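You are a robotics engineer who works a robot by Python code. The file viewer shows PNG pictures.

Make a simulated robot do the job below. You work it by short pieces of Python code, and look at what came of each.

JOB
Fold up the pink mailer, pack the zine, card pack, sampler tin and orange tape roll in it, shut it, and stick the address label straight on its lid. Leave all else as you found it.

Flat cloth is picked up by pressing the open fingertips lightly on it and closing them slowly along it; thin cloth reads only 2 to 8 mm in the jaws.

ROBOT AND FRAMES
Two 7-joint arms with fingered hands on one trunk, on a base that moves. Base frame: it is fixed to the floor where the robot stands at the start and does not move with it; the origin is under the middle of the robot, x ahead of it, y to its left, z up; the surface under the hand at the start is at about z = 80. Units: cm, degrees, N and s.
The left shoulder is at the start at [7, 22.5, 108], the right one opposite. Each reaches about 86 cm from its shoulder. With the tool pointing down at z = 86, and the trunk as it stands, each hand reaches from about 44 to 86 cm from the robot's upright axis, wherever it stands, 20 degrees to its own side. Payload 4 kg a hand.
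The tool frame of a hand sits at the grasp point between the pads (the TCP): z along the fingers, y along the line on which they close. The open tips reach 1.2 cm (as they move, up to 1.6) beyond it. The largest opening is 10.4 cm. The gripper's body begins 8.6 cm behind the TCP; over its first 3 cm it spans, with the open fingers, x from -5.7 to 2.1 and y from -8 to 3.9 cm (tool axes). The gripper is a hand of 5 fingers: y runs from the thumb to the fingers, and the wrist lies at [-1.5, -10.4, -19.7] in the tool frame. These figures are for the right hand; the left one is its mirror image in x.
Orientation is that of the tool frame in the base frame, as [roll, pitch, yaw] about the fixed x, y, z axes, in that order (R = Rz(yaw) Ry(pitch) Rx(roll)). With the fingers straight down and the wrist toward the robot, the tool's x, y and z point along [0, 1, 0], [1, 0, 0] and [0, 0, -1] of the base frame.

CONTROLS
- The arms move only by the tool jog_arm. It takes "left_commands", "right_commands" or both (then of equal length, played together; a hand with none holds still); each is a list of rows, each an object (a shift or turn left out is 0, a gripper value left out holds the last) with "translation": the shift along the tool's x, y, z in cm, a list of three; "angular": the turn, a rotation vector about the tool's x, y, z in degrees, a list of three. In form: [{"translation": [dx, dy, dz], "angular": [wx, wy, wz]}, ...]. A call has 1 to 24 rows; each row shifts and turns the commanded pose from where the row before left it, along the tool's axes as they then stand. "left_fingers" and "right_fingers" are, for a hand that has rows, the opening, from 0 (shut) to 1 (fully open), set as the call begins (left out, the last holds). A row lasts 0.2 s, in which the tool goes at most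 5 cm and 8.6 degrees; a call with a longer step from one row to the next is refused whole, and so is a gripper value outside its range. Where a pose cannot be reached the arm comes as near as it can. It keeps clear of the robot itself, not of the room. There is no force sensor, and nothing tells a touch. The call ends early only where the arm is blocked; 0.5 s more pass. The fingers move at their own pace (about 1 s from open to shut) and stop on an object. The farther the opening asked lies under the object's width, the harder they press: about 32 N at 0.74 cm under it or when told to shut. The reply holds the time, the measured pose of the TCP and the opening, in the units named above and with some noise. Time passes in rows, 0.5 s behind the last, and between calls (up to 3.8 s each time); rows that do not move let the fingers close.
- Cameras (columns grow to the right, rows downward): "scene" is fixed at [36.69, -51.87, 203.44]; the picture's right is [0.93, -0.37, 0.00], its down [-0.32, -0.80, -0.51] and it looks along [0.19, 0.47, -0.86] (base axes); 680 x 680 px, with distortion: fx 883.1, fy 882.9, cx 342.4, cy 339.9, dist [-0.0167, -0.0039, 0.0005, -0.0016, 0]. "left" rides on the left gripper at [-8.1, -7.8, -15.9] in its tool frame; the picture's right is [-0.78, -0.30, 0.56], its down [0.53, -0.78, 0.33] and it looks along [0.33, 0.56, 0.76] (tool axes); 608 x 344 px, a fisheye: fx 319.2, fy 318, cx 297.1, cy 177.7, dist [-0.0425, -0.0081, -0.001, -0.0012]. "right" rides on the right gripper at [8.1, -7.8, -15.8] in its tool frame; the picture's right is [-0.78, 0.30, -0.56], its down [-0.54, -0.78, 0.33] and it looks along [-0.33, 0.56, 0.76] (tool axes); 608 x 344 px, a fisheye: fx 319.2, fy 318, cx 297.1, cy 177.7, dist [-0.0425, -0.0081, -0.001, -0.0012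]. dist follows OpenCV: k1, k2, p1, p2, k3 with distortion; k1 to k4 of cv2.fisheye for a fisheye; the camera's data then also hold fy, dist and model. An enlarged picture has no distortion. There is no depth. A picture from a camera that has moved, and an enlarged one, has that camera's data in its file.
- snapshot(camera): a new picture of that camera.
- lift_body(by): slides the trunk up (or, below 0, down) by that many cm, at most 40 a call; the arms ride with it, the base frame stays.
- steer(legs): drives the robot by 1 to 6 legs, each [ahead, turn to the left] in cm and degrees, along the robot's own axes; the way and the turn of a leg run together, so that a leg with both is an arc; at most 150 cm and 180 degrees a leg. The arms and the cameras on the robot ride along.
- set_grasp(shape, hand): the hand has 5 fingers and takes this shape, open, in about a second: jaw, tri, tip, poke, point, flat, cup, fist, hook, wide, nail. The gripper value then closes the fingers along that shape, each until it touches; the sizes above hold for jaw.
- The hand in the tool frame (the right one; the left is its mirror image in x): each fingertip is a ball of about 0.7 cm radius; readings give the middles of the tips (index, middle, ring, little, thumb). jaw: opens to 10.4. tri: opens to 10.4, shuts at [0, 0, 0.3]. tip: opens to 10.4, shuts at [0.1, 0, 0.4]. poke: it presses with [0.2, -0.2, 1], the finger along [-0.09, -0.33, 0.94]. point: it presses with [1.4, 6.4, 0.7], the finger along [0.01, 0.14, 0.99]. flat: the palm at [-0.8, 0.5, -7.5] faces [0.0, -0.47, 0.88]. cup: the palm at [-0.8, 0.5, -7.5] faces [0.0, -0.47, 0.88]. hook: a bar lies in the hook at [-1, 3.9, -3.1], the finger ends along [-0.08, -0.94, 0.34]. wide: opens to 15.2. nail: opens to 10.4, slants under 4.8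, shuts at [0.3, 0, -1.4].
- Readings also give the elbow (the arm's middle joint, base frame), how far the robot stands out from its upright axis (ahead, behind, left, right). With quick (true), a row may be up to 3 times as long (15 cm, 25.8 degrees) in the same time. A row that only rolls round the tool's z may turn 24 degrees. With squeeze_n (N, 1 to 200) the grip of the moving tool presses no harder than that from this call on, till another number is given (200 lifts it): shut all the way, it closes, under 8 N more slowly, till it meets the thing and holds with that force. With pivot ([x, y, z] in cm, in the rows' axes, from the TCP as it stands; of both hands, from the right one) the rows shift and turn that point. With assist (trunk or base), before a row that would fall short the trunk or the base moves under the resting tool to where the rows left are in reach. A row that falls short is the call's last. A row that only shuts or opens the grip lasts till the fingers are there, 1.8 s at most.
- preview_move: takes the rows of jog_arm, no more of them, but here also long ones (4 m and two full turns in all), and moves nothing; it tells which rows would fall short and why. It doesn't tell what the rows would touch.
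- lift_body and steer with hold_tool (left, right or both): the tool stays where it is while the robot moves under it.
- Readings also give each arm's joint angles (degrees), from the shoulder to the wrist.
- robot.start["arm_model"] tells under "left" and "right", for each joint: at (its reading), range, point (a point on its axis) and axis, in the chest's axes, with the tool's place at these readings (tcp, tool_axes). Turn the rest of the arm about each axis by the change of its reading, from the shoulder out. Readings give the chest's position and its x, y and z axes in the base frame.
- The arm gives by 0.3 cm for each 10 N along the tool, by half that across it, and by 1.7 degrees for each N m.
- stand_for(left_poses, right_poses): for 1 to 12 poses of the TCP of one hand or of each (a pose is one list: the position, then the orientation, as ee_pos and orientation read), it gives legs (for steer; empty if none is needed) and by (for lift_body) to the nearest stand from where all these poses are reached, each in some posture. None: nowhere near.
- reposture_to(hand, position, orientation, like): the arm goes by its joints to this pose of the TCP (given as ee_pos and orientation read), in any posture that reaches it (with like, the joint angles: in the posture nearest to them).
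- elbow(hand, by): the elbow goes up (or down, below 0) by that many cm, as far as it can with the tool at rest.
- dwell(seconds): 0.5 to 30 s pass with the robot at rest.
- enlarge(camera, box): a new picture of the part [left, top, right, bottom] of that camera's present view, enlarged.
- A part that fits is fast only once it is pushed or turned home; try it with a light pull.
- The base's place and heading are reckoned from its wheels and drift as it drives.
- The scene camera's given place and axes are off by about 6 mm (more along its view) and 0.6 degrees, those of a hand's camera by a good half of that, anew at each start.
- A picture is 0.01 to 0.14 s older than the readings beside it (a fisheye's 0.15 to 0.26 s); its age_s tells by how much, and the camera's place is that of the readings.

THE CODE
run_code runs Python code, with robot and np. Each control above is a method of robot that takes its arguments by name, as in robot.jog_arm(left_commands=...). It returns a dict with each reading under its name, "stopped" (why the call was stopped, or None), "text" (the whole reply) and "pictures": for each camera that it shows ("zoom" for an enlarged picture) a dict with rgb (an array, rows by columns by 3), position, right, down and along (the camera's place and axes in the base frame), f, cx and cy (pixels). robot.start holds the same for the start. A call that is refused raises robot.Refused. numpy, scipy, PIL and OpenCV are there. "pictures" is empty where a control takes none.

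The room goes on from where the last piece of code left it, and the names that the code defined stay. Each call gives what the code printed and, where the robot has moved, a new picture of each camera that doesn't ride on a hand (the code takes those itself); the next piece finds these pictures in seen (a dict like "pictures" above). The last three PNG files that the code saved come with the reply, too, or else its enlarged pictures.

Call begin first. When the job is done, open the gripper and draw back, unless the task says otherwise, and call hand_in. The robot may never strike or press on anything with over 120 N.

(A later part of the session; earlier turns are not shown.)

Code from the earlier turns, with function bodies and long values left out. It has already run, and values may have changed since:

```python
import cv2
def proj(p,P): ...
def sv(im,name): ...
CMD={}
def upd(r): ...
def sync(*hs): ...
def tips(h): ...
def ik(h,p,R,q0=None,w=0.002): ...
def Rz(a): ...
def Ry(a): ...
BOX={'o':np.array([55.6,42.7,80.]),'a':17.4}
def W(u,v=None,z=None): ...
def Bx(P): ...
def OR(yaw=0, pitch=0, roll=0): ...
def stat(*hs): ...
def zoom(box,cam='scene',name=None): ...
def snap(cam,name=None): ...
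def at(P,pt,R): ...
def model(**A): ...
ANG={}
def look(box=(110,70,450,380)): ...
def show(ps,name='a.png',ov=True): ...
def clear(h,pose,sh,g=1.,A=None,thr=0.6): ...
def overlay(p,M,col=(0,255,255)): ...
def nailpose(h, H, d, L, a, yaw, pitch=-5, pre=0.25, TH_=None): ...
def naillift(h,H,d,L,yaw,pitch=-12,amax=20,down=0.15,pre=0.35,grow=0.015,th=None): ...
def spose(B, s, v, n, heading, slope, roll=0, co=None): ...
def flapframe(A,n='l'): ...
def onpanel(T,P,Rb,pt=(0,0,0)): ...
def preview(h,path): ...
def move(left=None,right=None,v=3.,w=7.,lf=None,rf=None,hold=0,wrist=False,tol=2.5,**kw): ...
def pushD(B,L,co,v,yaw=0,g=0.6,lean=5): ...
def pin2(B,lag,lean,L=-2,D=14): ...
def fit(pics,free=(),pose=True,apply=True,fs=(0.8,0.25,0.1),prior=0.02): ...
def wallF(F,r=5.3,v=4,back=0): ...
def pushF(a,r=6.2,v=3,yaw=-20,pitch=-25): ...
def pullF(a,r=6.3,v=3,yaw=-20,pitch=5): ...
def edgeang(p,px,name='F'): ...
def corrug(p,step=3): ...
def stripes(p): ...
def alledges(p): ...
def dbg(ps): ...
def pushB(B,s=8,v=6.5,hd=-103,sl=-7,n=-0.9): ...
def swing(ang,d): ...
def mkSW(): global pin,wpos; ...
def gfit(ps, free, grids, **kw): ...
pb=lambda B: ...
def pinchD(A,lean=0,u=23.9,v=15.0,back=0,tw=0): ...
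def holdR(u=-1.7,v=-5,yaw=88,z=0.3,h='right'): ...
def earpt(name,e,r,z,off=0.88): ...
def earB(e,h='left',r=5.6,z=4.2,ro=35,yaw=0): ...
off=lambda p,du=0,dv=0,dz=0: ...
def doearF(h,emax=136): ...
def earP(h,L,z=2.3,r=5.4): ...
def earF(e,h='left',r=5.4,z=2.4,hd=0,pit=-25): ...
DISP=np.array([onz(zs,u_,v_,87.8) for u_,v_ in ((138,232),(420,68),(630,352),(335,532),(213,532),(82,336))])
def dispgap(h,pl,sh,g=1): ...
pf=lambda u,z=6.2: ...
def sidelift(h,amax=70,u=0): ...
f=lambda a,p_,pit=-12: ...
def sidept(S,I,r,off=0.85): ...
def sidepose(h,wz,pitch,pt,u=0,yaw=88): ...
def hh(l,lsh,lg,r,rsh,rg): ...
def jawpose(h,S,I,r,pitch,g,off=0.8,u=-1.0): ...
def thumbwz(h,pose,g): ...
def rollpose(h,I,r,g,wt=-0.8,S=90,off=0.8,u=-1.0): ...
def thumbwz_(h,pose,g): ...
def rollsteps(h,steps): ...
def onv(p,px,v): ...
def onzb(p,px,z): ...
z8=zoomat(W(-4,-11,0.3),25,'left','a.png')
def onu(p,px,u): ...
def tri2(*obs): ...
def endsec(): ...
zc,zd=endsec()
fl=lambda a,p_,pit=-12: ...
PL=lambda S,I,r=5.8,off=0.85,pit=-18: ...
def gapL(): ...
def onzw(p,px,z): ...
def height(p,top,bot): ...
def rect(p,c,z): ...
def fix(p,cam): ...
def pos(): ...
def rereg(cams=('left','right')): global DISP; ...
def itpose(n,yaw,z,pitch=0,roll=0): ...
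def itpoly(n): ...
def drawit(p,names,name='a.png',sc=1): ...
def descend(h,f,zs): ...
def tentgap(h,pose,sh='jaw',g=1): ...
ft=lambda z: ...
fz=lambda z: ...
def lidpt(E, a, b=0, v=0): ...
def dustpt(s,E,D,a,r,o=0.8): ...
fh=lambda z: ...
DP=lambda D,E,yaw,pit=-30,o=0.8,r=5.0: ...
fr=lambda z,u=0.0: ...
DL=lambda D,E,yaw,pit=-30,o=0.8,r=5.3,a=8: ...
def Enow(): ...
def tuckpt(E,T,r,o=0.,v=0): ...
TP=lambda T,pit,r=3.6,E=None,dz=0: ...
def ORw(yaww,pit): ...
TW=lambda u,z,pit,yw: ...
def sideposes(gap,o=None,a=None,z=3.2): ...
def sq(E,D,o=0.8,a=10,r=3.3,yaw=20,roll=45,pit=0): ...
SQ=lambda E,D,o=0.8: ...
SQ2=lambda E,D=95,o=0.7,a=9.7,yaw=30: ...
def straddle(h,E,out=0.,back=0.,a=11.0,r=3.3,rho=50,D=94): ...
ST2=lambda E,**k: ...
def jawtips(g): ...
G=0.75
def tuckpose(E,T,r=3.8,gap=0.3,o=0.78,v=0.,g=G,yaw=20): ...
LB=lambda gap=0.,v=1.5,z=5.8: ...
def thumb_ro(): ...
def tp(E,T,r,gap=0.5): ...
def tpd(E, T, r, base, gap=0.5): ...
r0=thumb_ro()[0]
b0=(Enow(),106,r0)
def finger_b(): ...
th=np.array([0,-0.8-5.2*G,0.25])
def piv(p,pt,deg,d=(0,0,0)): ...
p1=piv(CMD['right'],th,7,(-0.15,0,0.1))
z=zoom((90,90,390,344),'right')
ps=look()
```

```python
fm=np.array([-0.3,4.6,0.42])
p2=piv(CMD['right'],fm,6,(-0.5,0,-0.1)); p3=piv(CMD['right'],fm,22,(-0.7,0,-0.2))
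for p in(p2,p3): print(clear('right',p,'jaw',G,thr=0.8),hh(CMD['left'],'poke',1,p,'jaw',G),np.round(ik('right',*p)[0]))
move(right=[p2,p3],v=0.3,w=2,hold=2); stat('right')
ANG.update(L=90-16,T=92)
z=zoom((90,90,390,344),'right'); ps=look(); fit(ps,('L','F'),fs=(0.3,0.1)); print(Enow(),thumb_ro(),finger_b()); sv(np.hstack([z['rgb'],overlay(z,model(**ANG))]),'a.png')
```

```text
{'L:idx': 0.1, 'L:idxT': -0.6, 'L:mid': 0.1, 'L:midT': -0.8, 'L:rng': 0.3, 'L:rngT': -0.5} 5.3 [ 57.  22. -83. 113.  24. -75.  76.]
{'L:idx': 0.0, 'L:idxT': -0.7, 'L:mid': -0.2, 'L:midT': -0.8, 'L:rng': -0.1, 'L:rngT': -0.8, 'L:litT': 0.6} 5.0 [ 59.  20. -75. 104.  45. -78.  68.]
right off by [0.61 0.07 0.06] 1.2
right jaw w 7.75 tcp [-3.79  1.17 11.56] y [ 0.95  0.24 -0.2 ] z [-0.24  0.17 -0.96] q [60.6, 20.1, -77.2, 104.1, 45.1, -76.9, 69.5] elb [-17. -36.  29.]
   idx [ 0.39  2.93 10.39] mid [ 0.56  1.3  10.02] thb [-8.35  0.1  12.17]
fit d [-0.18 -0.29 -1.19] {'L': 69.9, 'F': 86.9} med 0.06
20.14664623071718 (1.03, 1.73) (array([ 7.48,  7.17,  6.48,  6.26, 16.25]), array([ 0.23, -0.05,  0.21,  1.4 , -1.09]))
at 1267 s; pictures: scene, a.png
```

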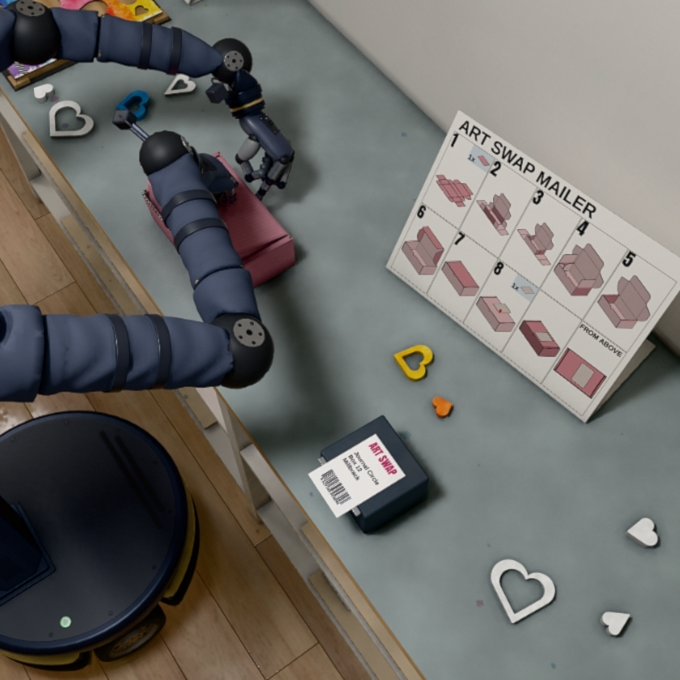

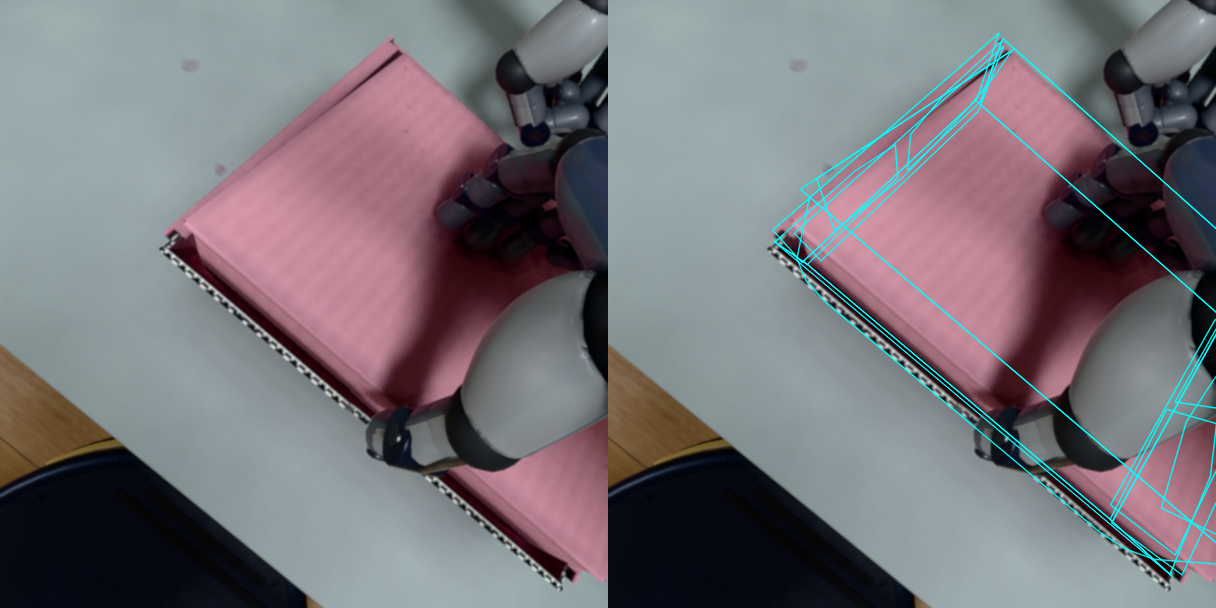

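```python
ANG.update(L=90-13.5,T=96)
move(left=[off(CMD['left'],1.5,0.5,0.5)],v=0.7)
p0=CMD['right']
for dz in(0.7,1.3):
    move(right=[off(p0,-0.1,0,-dz)],v=0.2,hold=2); t=Bx(tips('right')); print(dz,np.round(t[:3],2).tolist())
ANG.update(L=90-4,T=92)
ps=look(); fit(ps,('L','F','B'),fs=(0.2,0.1)); print(Enow(),finger_b()); show(ps,'b.png',ov=False)
```

```text
right off by [ 0.48 -0.07  0.1 ] 1.1
0.7 [[0.27, 3.09, 9.72], [0.66, 1.51, 9.38], [1.22, -0.28, 9.36]]
right off by [0.43 0.06 0.08] 0.9
1.3 [[0.22, 3.21, 9.09], [0.61, 1.63, 8.74], [1.16, -0.16, 8.72]]
fit d [0.   0.07 0.01] {'L': 85.1, 'F': 86.3, 'B': 89.9} med 0.04
4.985881072390413 (array([ 7.34,  6.93,  6.37,  5.84, 16.14]), array([0.85, 0.54, 0.57, 1.66, 1.92]))
at 1271 s; pictures: scene, b.png
```

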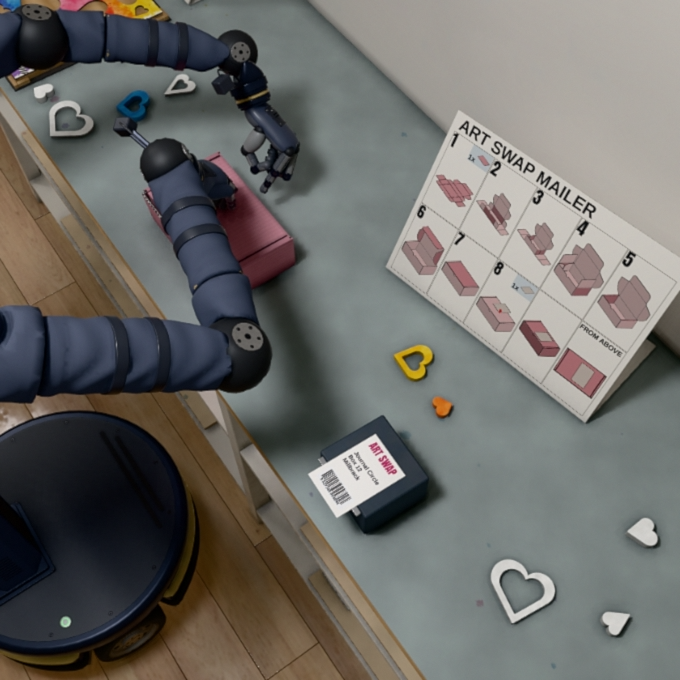

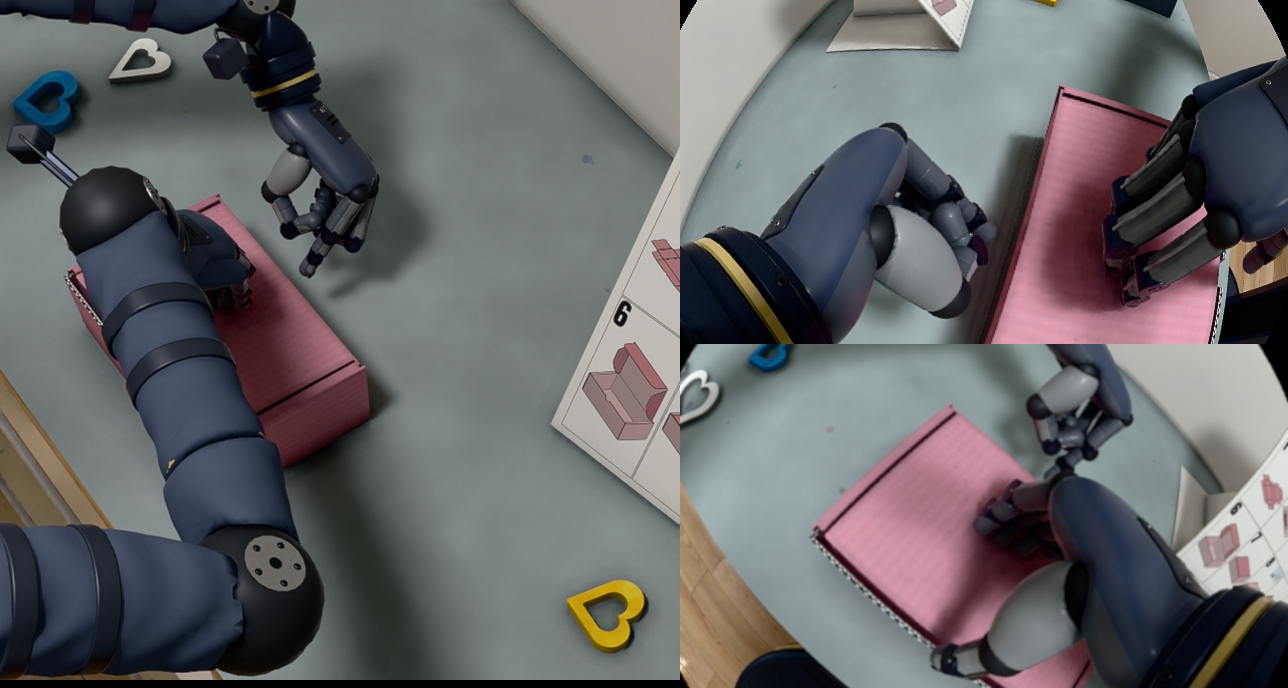

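```python
LV=(W(2,18,9.5),OR(-88,-42)); print(np.round(ik('left',*LV)[0]),ik('left',*LV)[1])
p0=CMD['left']; mid=(W(9,18,15),OR(-70,-15,-15))
move(left=[off(p0,1.5,4,7),mid,LV],v=2.5,w=7); stat('left')
zl=zoom((330,60,608,338),'left'); pl=snap('left'); sv(zl['rgb'],'a.png'); sv(pl['rgb'],'b.png')
```

```text
[ 46.  48. -62.  61. -29.  76.  73.] 0.001161810951233614
left poke w 0.0 tcp [ 1.81 18.1   9.54] y [ 0.02 -0.74  0.67] z [ 0.03 -0.67 -0.74] q [47.3, 49.0, -65.6, 61.2, -25.4, 74.6, 70.8] elb [-26.  42.  29.]
   idx [ 1.61 17.83  9.43] mid [ 2.51 21.58 12.81] thb [ 1.11 21.13 12.37]
at 1274 s; pictures: scene, a.png, b.png
```

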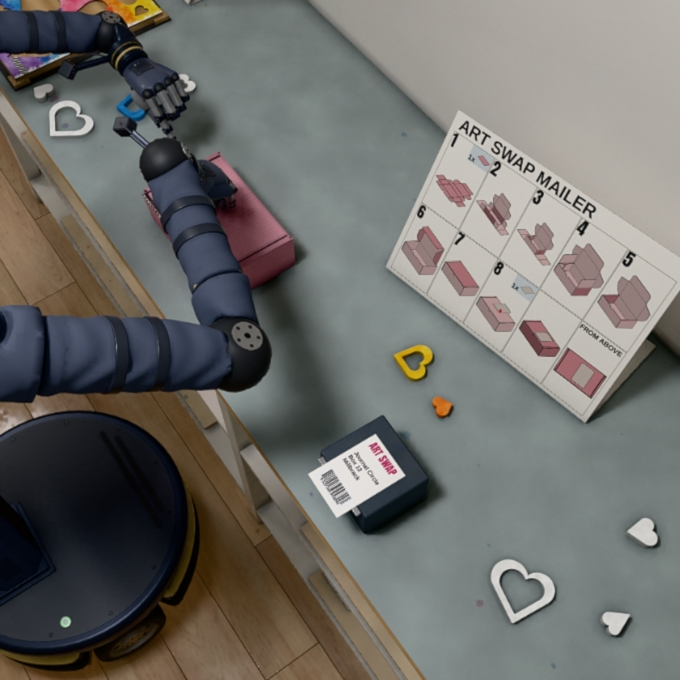

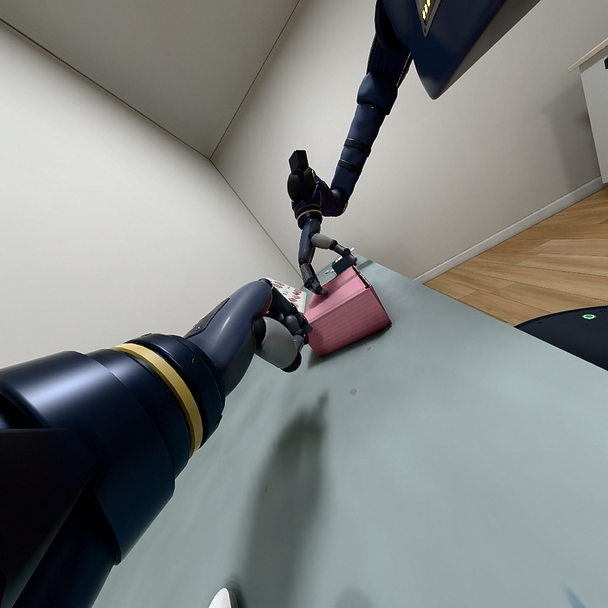

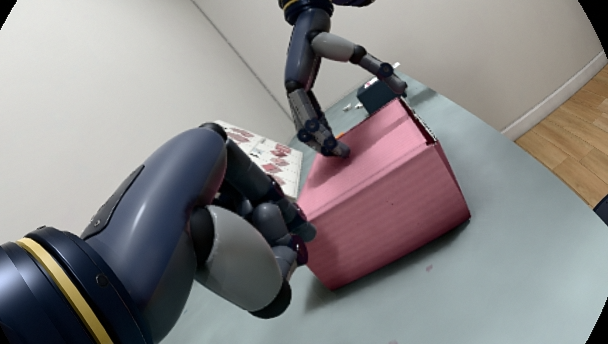

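```python
ZL=(320,80,470,230)
z0=zoom(ZL,'left')
p0=CMD['right']
for dz in(0.3,0.6):
    move(right=[off(p0,0,0,-dz)],v=0.15,hold=2); t=Bx(tips('right')); print(dz,np.round(t[:3],2).tolist())
z1=zoom(ZL,'left'); sv(np.hstack([z0['rgb'],z1['rgb']]),'a.png')
```

```text
right off by [0.44 0.03 0.06] 0.9
0.3 [[0.23, 3.11, 8.77], [0.49, 1.44, 8.46], [1.1, -0.07, 8.47]]
right off by [0.4  0.   0.34] 1.5
0.6 [[0.2, 3.08, 8.78], [0.67, 1.44, 8.45], [1.08, -0.11, 8.5]]
at 1276 s; pictures: scene, a.png
```

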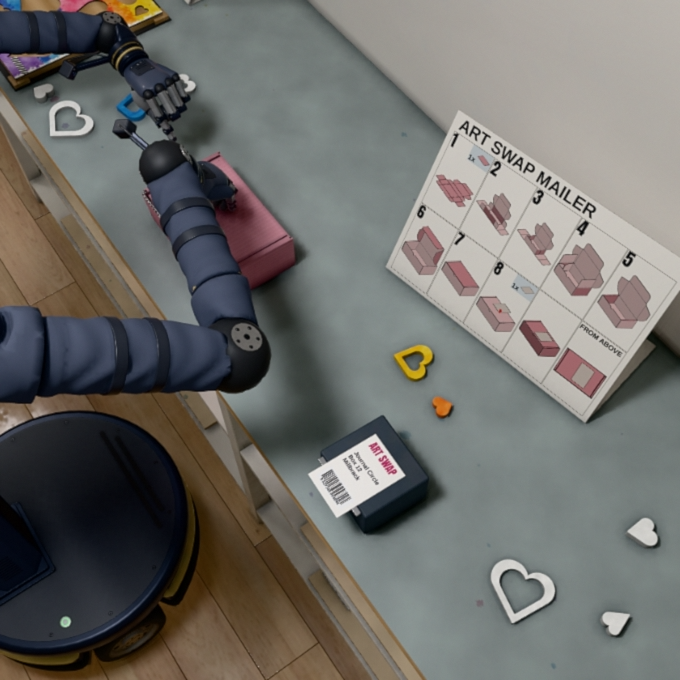

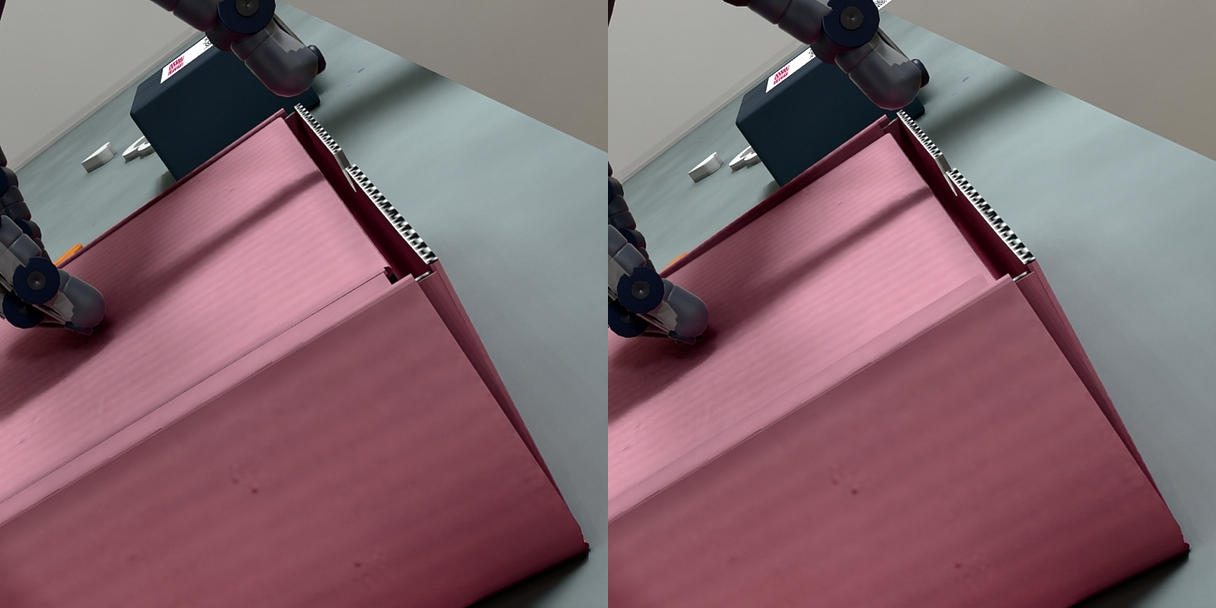

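```python
move(right=[off(CMD['right'],0,0,0.15)],v=0.15)
upd(robot.dwell(seconds=15))
p0=CMD['right']
move(right=[off(p0,0.3,0,1.5)],v=0.15,hold=2); z0=zoom(ZL,'left')
move(right=[off(p0,0.3,0,6)],v=1.5)
upd(robot.dwell(seconds=5)); z1=zoom(ZL,'left'); sv(np.hstack([z0['rgb'],z1['rgb']]),'a.png')
sv(snap('right')['rgb'],'b.png')
```

```text
right off by [0.45 0.05 0.19] 1.4
right off by [ 0.4   0.09 -0.09] 0.7
at 1301 s; pictures: scene, a.png, b.png
```

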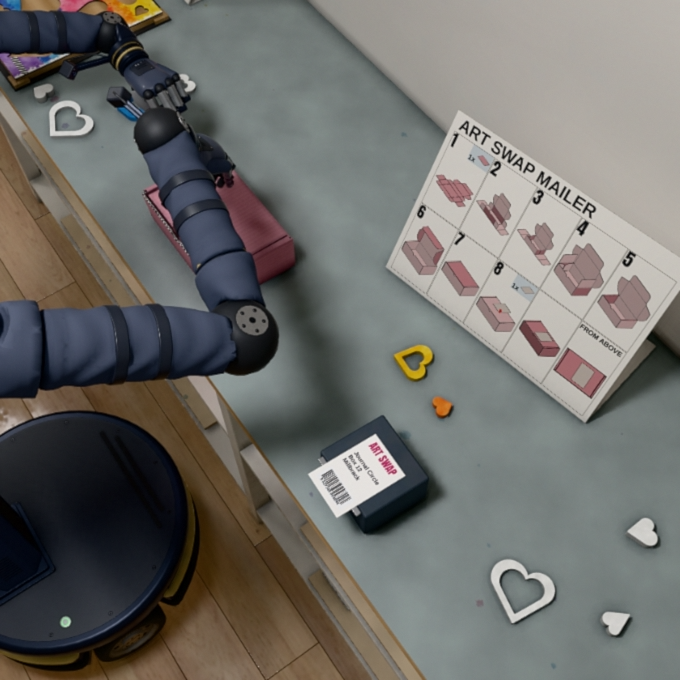

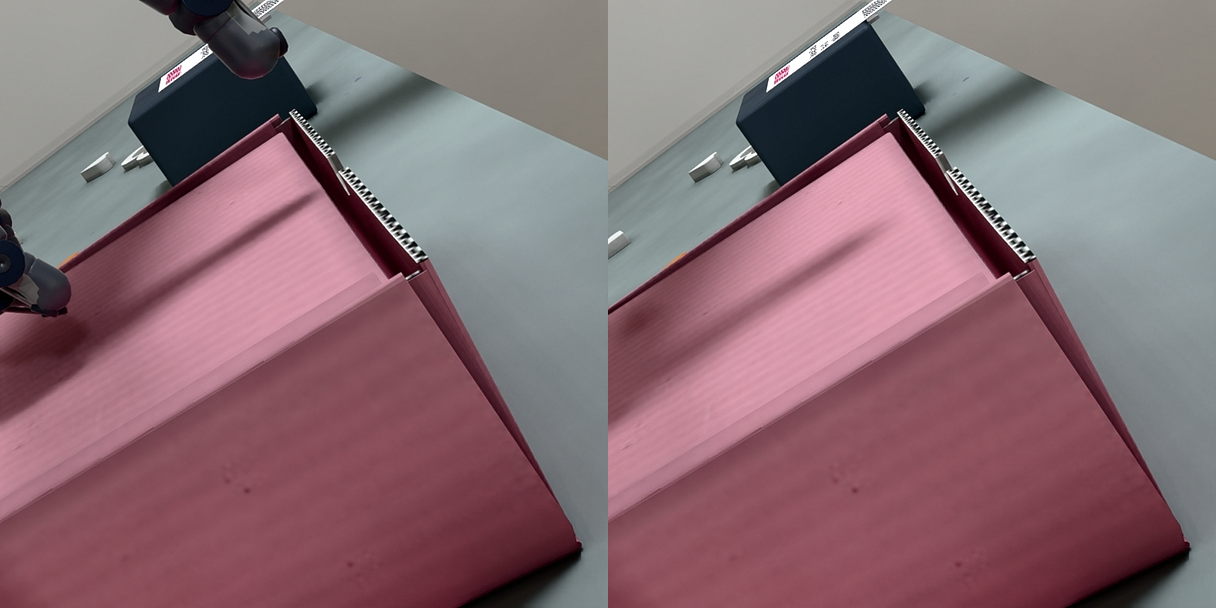

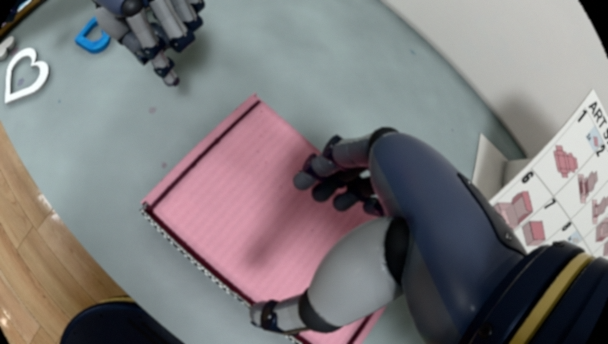

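```python
ANG.update(L=92,T=88,Dl=88,Dr=88)
ps=look(); fit(ps,('F','B'),fs=(0.3,0.1)); print(BOX,ANG['F'],ANG['B'])
FW=lambda u,z=6.2,v=-2.5:at((u,v,z),th,OR(18,-24))
for u in(-9.5,-8.3): print(clear('right',FW(u),'jaw',G,thr=1.0),hh(LB(0,v=-2),'poke',1,FW(u),'jaw',G),np.round(ik('right',*FW(u))[0]))
print(ik('left',*LB(0,v=-2)),ik('left',*LB(2,v=-2,z=7)),clear('left',LB(0,v=-2),'poke',1,thr=1))
```

```text
fit d [-0.04 -0.05  0.14] {'F': 85.7, 'B': 90.6} med 0.08
{'o': array([51.8 , 40.04, 80.03]), 'a': np.float64(11.998551185738133)} 85.7406412780439 90.60715045415222
{'F:thbT': 0.7} 7.5 [ 50.  26. -95. 119. -13. -78.  84.]
{'F:thb': -0.1, 'F:thbT': -0.5, 'L:thb': 0.7, 'L:thbT': 0.4, 'T:thb': 0.7, 'T:thbT': 0.2} 6.4 [ 50.  26. -93. 117. -12. -76.  84.]
(array([ 72.85,  14.62, -98.  ,  43.72, -48.93,  57.07, 150.46]), np.float64(0.0013974201659802661)) (array([ 73.27,  10.21, -95.77,  34.03, -48.63,  62.26, 147.44]), np.float64(0.0011288657335915447)) {'B:idx': 0.7, 'B:idxT': 0.1, 'B:thb': 0.7, 'L:thb': 0.7}
at 1301 s; pictures: 1851_zoom.png
```

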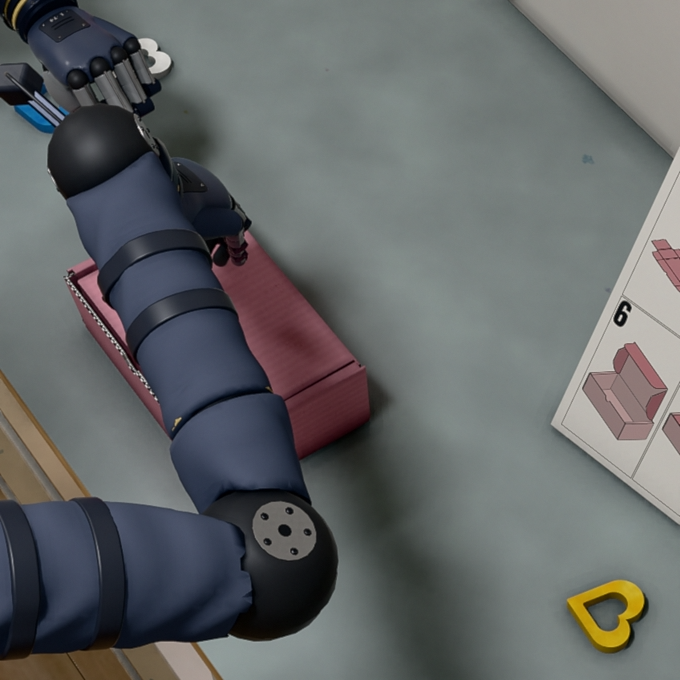

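```python
move(right=[FW(-11,z=12),FW(-10.3)],v=1.5,w=5)
move(left=[mid,off(LB(3,v=-2),0,6,7),LB(1.5,v=-2,z=6.5),LB(0.0,v=-2)],v=2,w=7)
for u in(-9.3,-8.9,-8.6,-8.3):
    move(right=[FW(u)],v=0.2,hold=1); print(u,np.round(Bx(tips('right'))[4],2),np.round(Bx(tips('left'))[0],2))
z0=zoom((130,110,330,310),'right'); sv(z0['rgb'],'a.png'); ps=look(); fit(ps,('F','B'),fs=(0.3,0.1),apply=False)
```

```text
right off by [ 0.54  0.04 -0.08] 0.5
right off by [ 0.53  0.08 -0.07] 0.5
-9.3 [-8.82 -2.44  6.03] [ 8.36 -2.33  5.82]
right off by [ 0.44  0.02 -0.11] 0.5
-8.9 [-8.51 -2.49  5.99] [ 8.37 -2.35  5.82]
right off by [ 0.44  0.05 -0.11] 0.5
-8.6 [-8.22 -2.48  6.09] [ 8.45 -2.29  5.89]
-8.3 [-7.9  -2.53  6.06] [ 8.4  -2.23  5.83]
fit d [0.46 0.12 1.25] {'F': 90.1, 'B': 89.9} med 0.07
at 1312 s; pictures: scene, a.png
```

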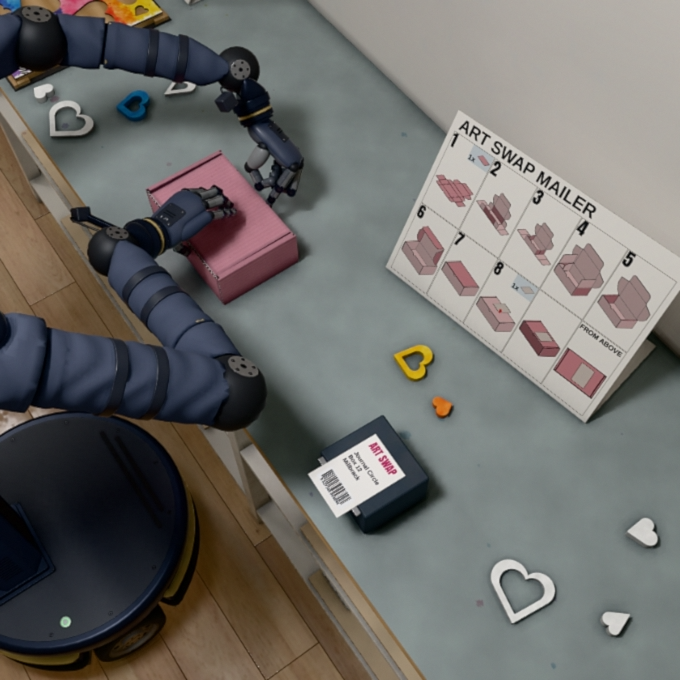

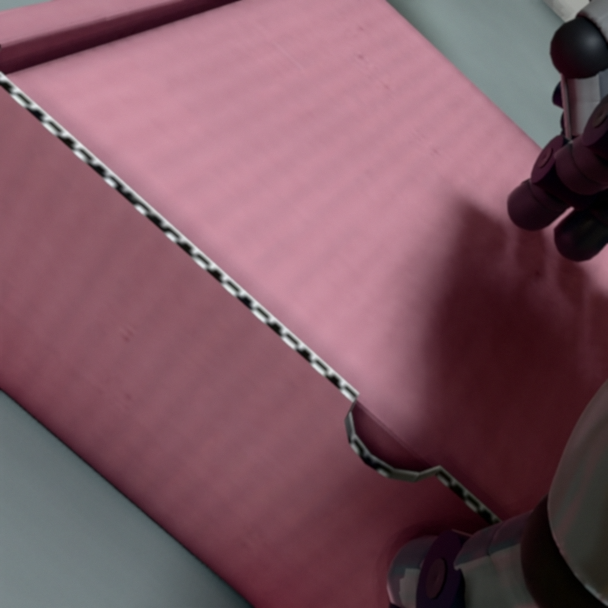

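```python
upd(robot.dwell(seconds=20))
move(right=[FW(-9.3)],v=0.15,hold=1); move(right=[FW(-11)],left=[LB(1.5,v=-2,z=6.5)],v=0.8)
upd(robot.dwell(seconds=3))
z0=zoom((130,110,330,310),'right'); sv(z0['rgb'],'a.png'); ANG['F']=88; ps=look(); fit(ps,('F','B'),fs=(0.3,0.1)); show(ps,'b.png')
```

```text
right off by [ 0.53  0.01 -0.11] 0.5
right off by [ 0.47 -0.05  0.03] 0.5
fit d [0.06 0.57 2.55] {'F': 89.8, 'B': 90.3} med 0.06
at 1338 s; pictures: scene, a.png, b.png
```

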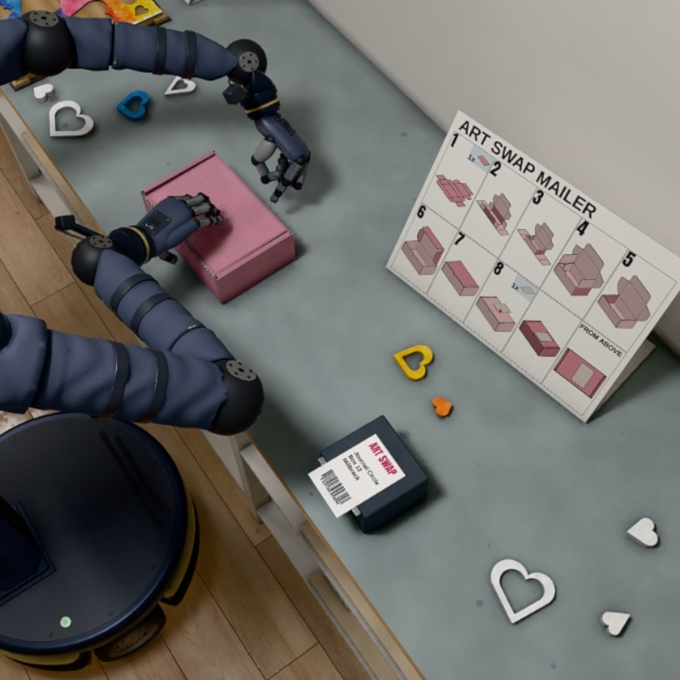

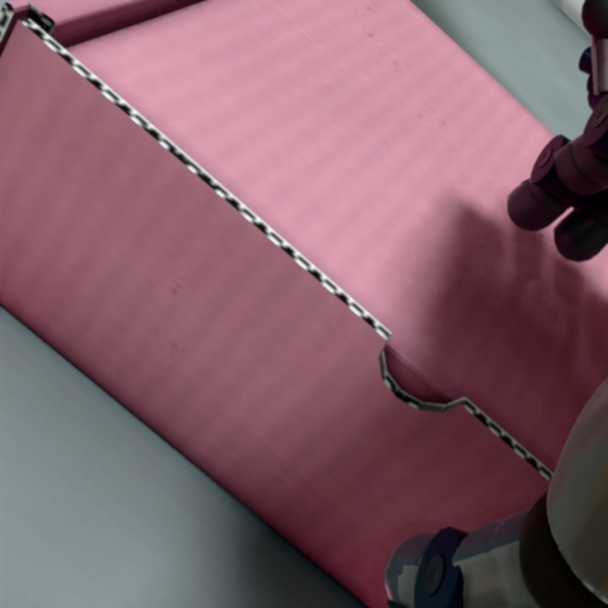

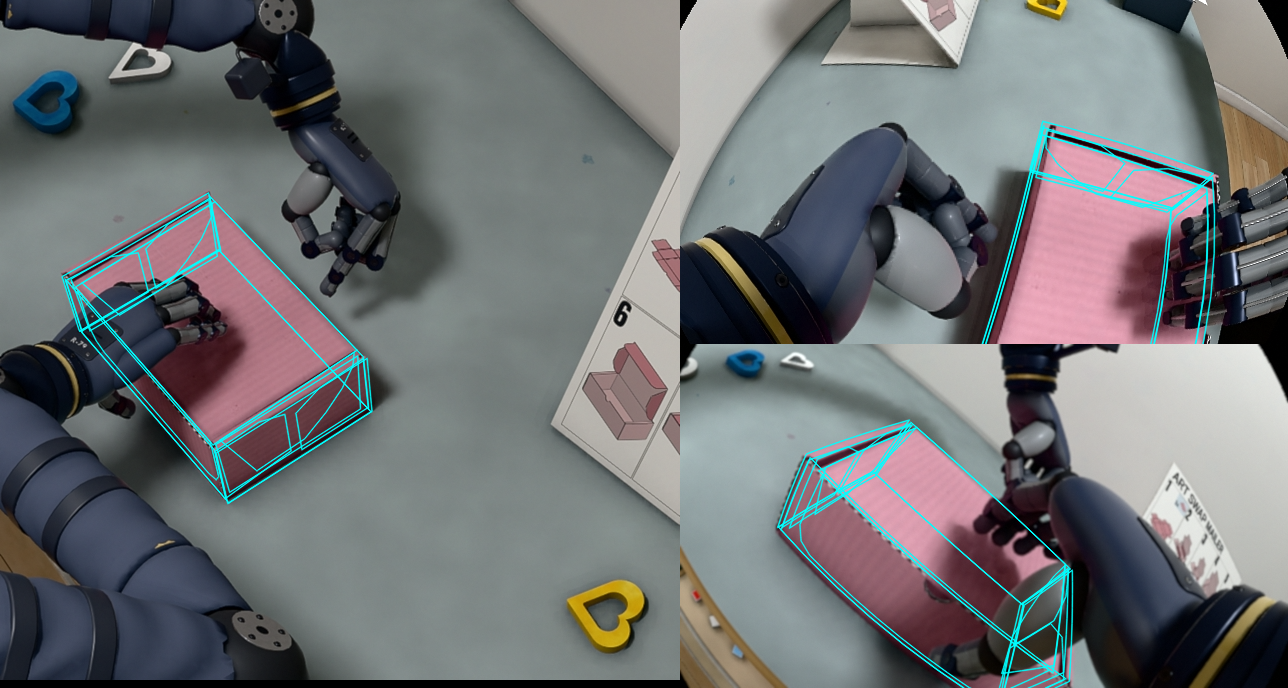

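```python
move(right=[FW(-12,z=14),(W(-8,-14,22),OR(18,-24))],left=[off(LB(3,v=-2),0,6,8),(W(6,20,18),OR(-70,-15,-15))],v=2.5,w=7)
print(np.round(DISP,1)); pos()
z=zoom((295,400,445,550)); sv(z['rgb'],'a.png')
zc=zoom((530,300,640,410)); z8=zoom((465,265,575,375)); sv(np.hstack([z8['rgb'],zc['rgb']]),'b.png')
```

```text
Traceback (most recent call last):
  File "code239", line 2, in <module>
    move(right=[FW(-12,z=14),(W(-8,-14,22),OR(18,-24))],left=[off(LB(3,v=-2),0,6,8),(W(6,20,18),OR(-70,-15,-15))],v=2.5,w=7)
    ~~~~^^^^^^^^^^^^^^^^^^^^^^^^^^^^^^^^^^^^^^^^^^^^^^^^^^^^^^^^^^^^^^^^^^^^^^^^^^^^^^^^^^^^^^^^^^^^^^^^^^^^^^^^^^^^^^^^^^^^
  File "code56", line 20, in move
    if 'every row is in reach' not in pv['text']: raise RuntimeError(pv['text'])
                                                  ^^^^^^^^^^^^^^^^^^^^^^^^^^^^^^
RuntimeError: right hand would fall short: row 12 (row 12: joint 4 at its end (1 is at the shoulder); short by 1.8 cm and 0.0 degrees; the last pose is in reach with the trunk moved by 5.0 cm; with assist the robot looks for a place from which the rows are in reach)
left fingertips at the last pose, as now bent (base frame): [[52.2, 61.1, 97.8], [53.2, 63.9, 102.1], [54.3, 65.3, 102.3], [55.3, 66.2, 102.6], [52.0, 62.8, 101.9]]
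right fingertips at the last pose, as now bent (base frame): [[51.2, 28.0, 103.5], [52.1, 26.6, 103.5], [52.8, 25.1, 103.9], [53.3, 23.5, 105.2], [44.3, 22.9, 99.7]]
at 1338 s; pictures: scene
```

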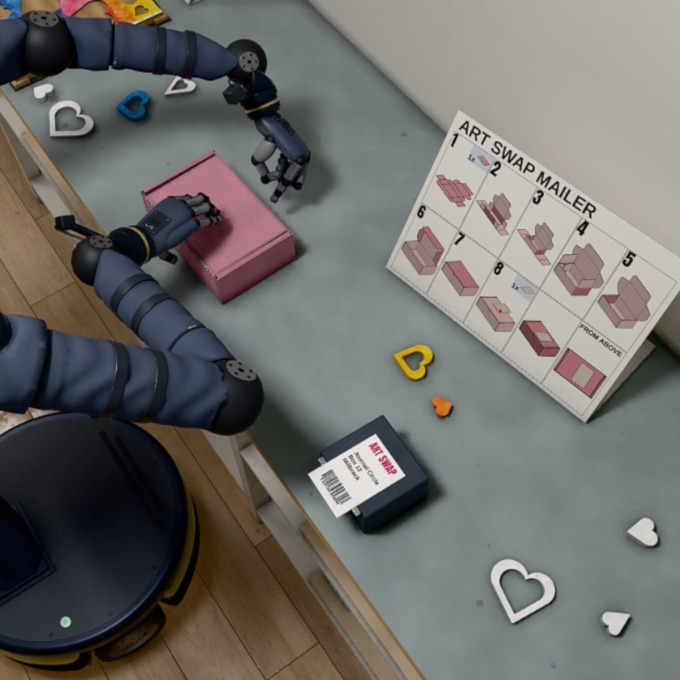

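```python
move(right=[FW(-11,z=11),(W(0,-4,19),OR(18,-20))],left=[off(LB(3,v=-2),0,6,8),(W(6,20,18),OR(-70,-15,-15))],v=2.5,w=7)
print(np.round(DISP,1)); pos()
z=zoom((295,400,445,550)); sv(z['rgb'],'a.png')
zc=zoom((530,300,640,410)); z8=zoom((465,265,575,375)); sv(np.hstack([z8['rgb'],zc['rgb']]),'b.png')
```

```text
[[ 50.8  -6.3  87.8]
 [ 61.3  -4.8  87.8]
 [ 63.1 -16.2  87.8]
 [ 52.4 -17.8  87.8]
 [ 49.  -16.3  87.8]
 [ 47.8  -8.8  87.8]]
robot [3.12, 25.99, 11.5] box-frame [-50.7  -1.9] -3.0 chest z 43.760000000000005
at 1341 s; pictures: scene, a.png, b.png
```

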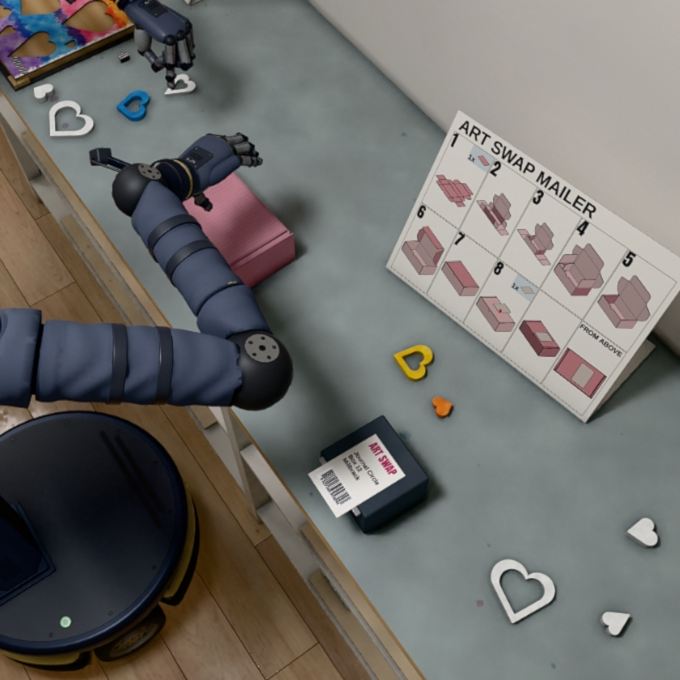

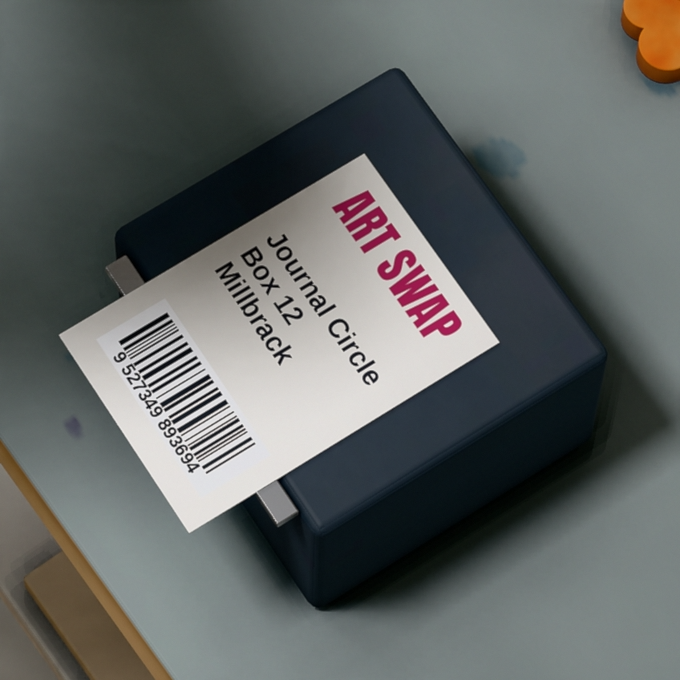

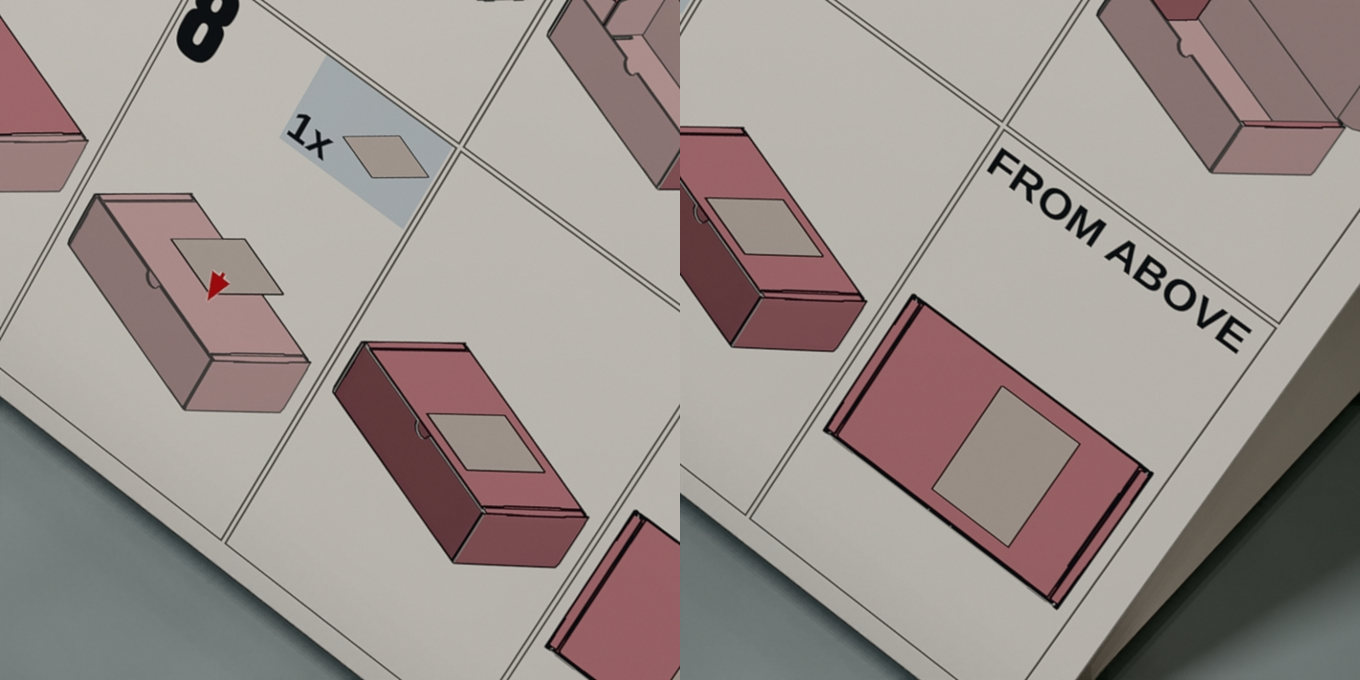

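```python
Hh=cv2.getPerspectiveTransform(np.float32([(233,294),(473,473),(378,608),(143,431)]),np.float32([(7.5,11.7),(7.5,-11.7),(-7.5,-11.7),(-7.5,11.7)]))
print(np.round(cv2.perspectiveTransform(np.float32([[(322,386),(400,443),(329,547),(252,489)]]),Hh)[0],1))
for pose in [(W(-12,24,22),OR(-125,-35)),(W(-16,24,22),OR(-140,-30))]:
    q,e=ik('left',*pose); print(np.round(q),e)
pose=(W(-14,24,22),OR(-130,-32))
move(left=[(W(-2,24,22),OR(-90,-25)),pose],v=2.5,w=7); stat('left')
p=snap('left'); sv(cv2.resize(p['rgb'],None,fx=2,fy=2),'a.png')
```

```text
[[ 5.7  1.9]
 [ 5.7 -5.7]
 [-5.7 -5.8]
 [-5.7  1.9]]
[ 66.  68. -79.  88. -29.  98.  76.] 0.0006036685929977654
[ 69.  68. -81.  96. -35. 103.  74.] 0.0005871455861165005
left poke w 0.0 tcp [-14.03  24.03  21.85] y [-0.54 -0.65  0.53] z [-0.34 -0.41 -0.85] q [64.4, 69.3, -75.9, 92.9, -32.6, 98.9, 76.0] elb [-29.  50.  38.]
   idx [-14.33  24.09  21.5 ] mid [-11.58  25.66  25.68] thb [-12.87  26.33  25.17]
at 1344 s; pictures: scene, a.png
```

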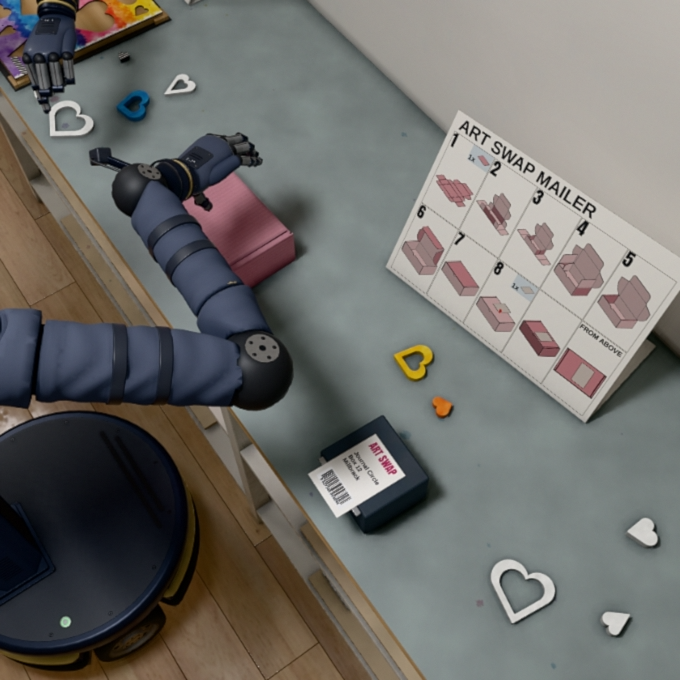

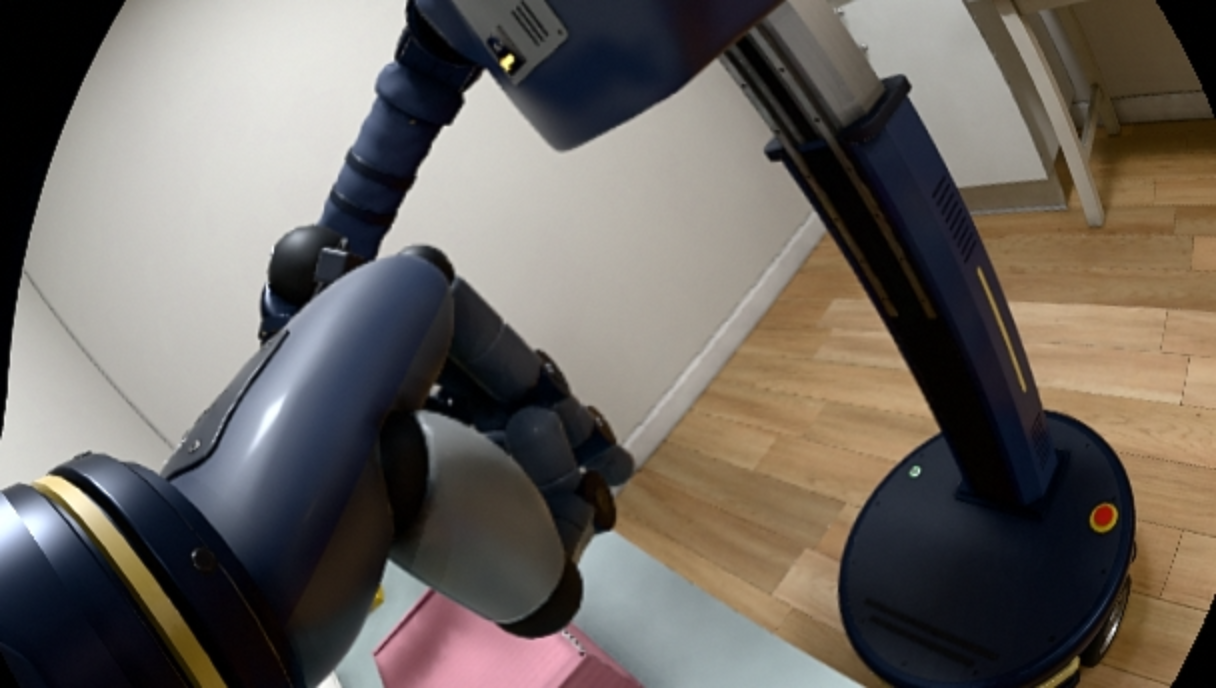

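```python
move(left=[(W(-2,24,22),OR(-90,-25)),(W(14,14,20),OR(-50,-25))],right=[(W(6,-10,21),OR(25,-25)),(W(14,-14,21),OR(35,-30))],v=2.5,w=7)
upd(robot.steer(legs=[[-21,0]])); sync(); pos(); stat()
ps=look(); show(ps,'b.png')
```

```text
right off by [ 0.41 -0.2   0.19] 0.5
robot [-17.33, 21.84, 11.2] box-frame [-71.6  -0.8] -3.3 chest z 43.91
left poke w 0.0 tcp [-6.48 14.53 19.78] y [ 0.58 -0.69  0.42] z [ 0.27 -0.33 -0.91] q [80.2, 56.1, -94.3, 90.0, -61.2, 19.0, 141.4] elb [-42.  46.  40.]
   idx [-6.62 14.27 19.42] mid [-7.32 16.87 23.92] thb [-8.25 15.76 23.39]
right jaw w 7.89 tcp [ -6.08 -13.56  21.15] y [0.71 0.49 0.5 ] z [ 0.42  0.28 -0.87] q [79.0, 44.7, -93.5, 95.7, 34.6, -18.8, 50.2] elb [-43. -47.  39.]
   idx [ -2.95 -10.69  23.1 ] mid [ -2.01 -12.13  23.15] thb [ -9.32 -15.81  18.51]
at 1349 s; pictures: scene, b.png
```

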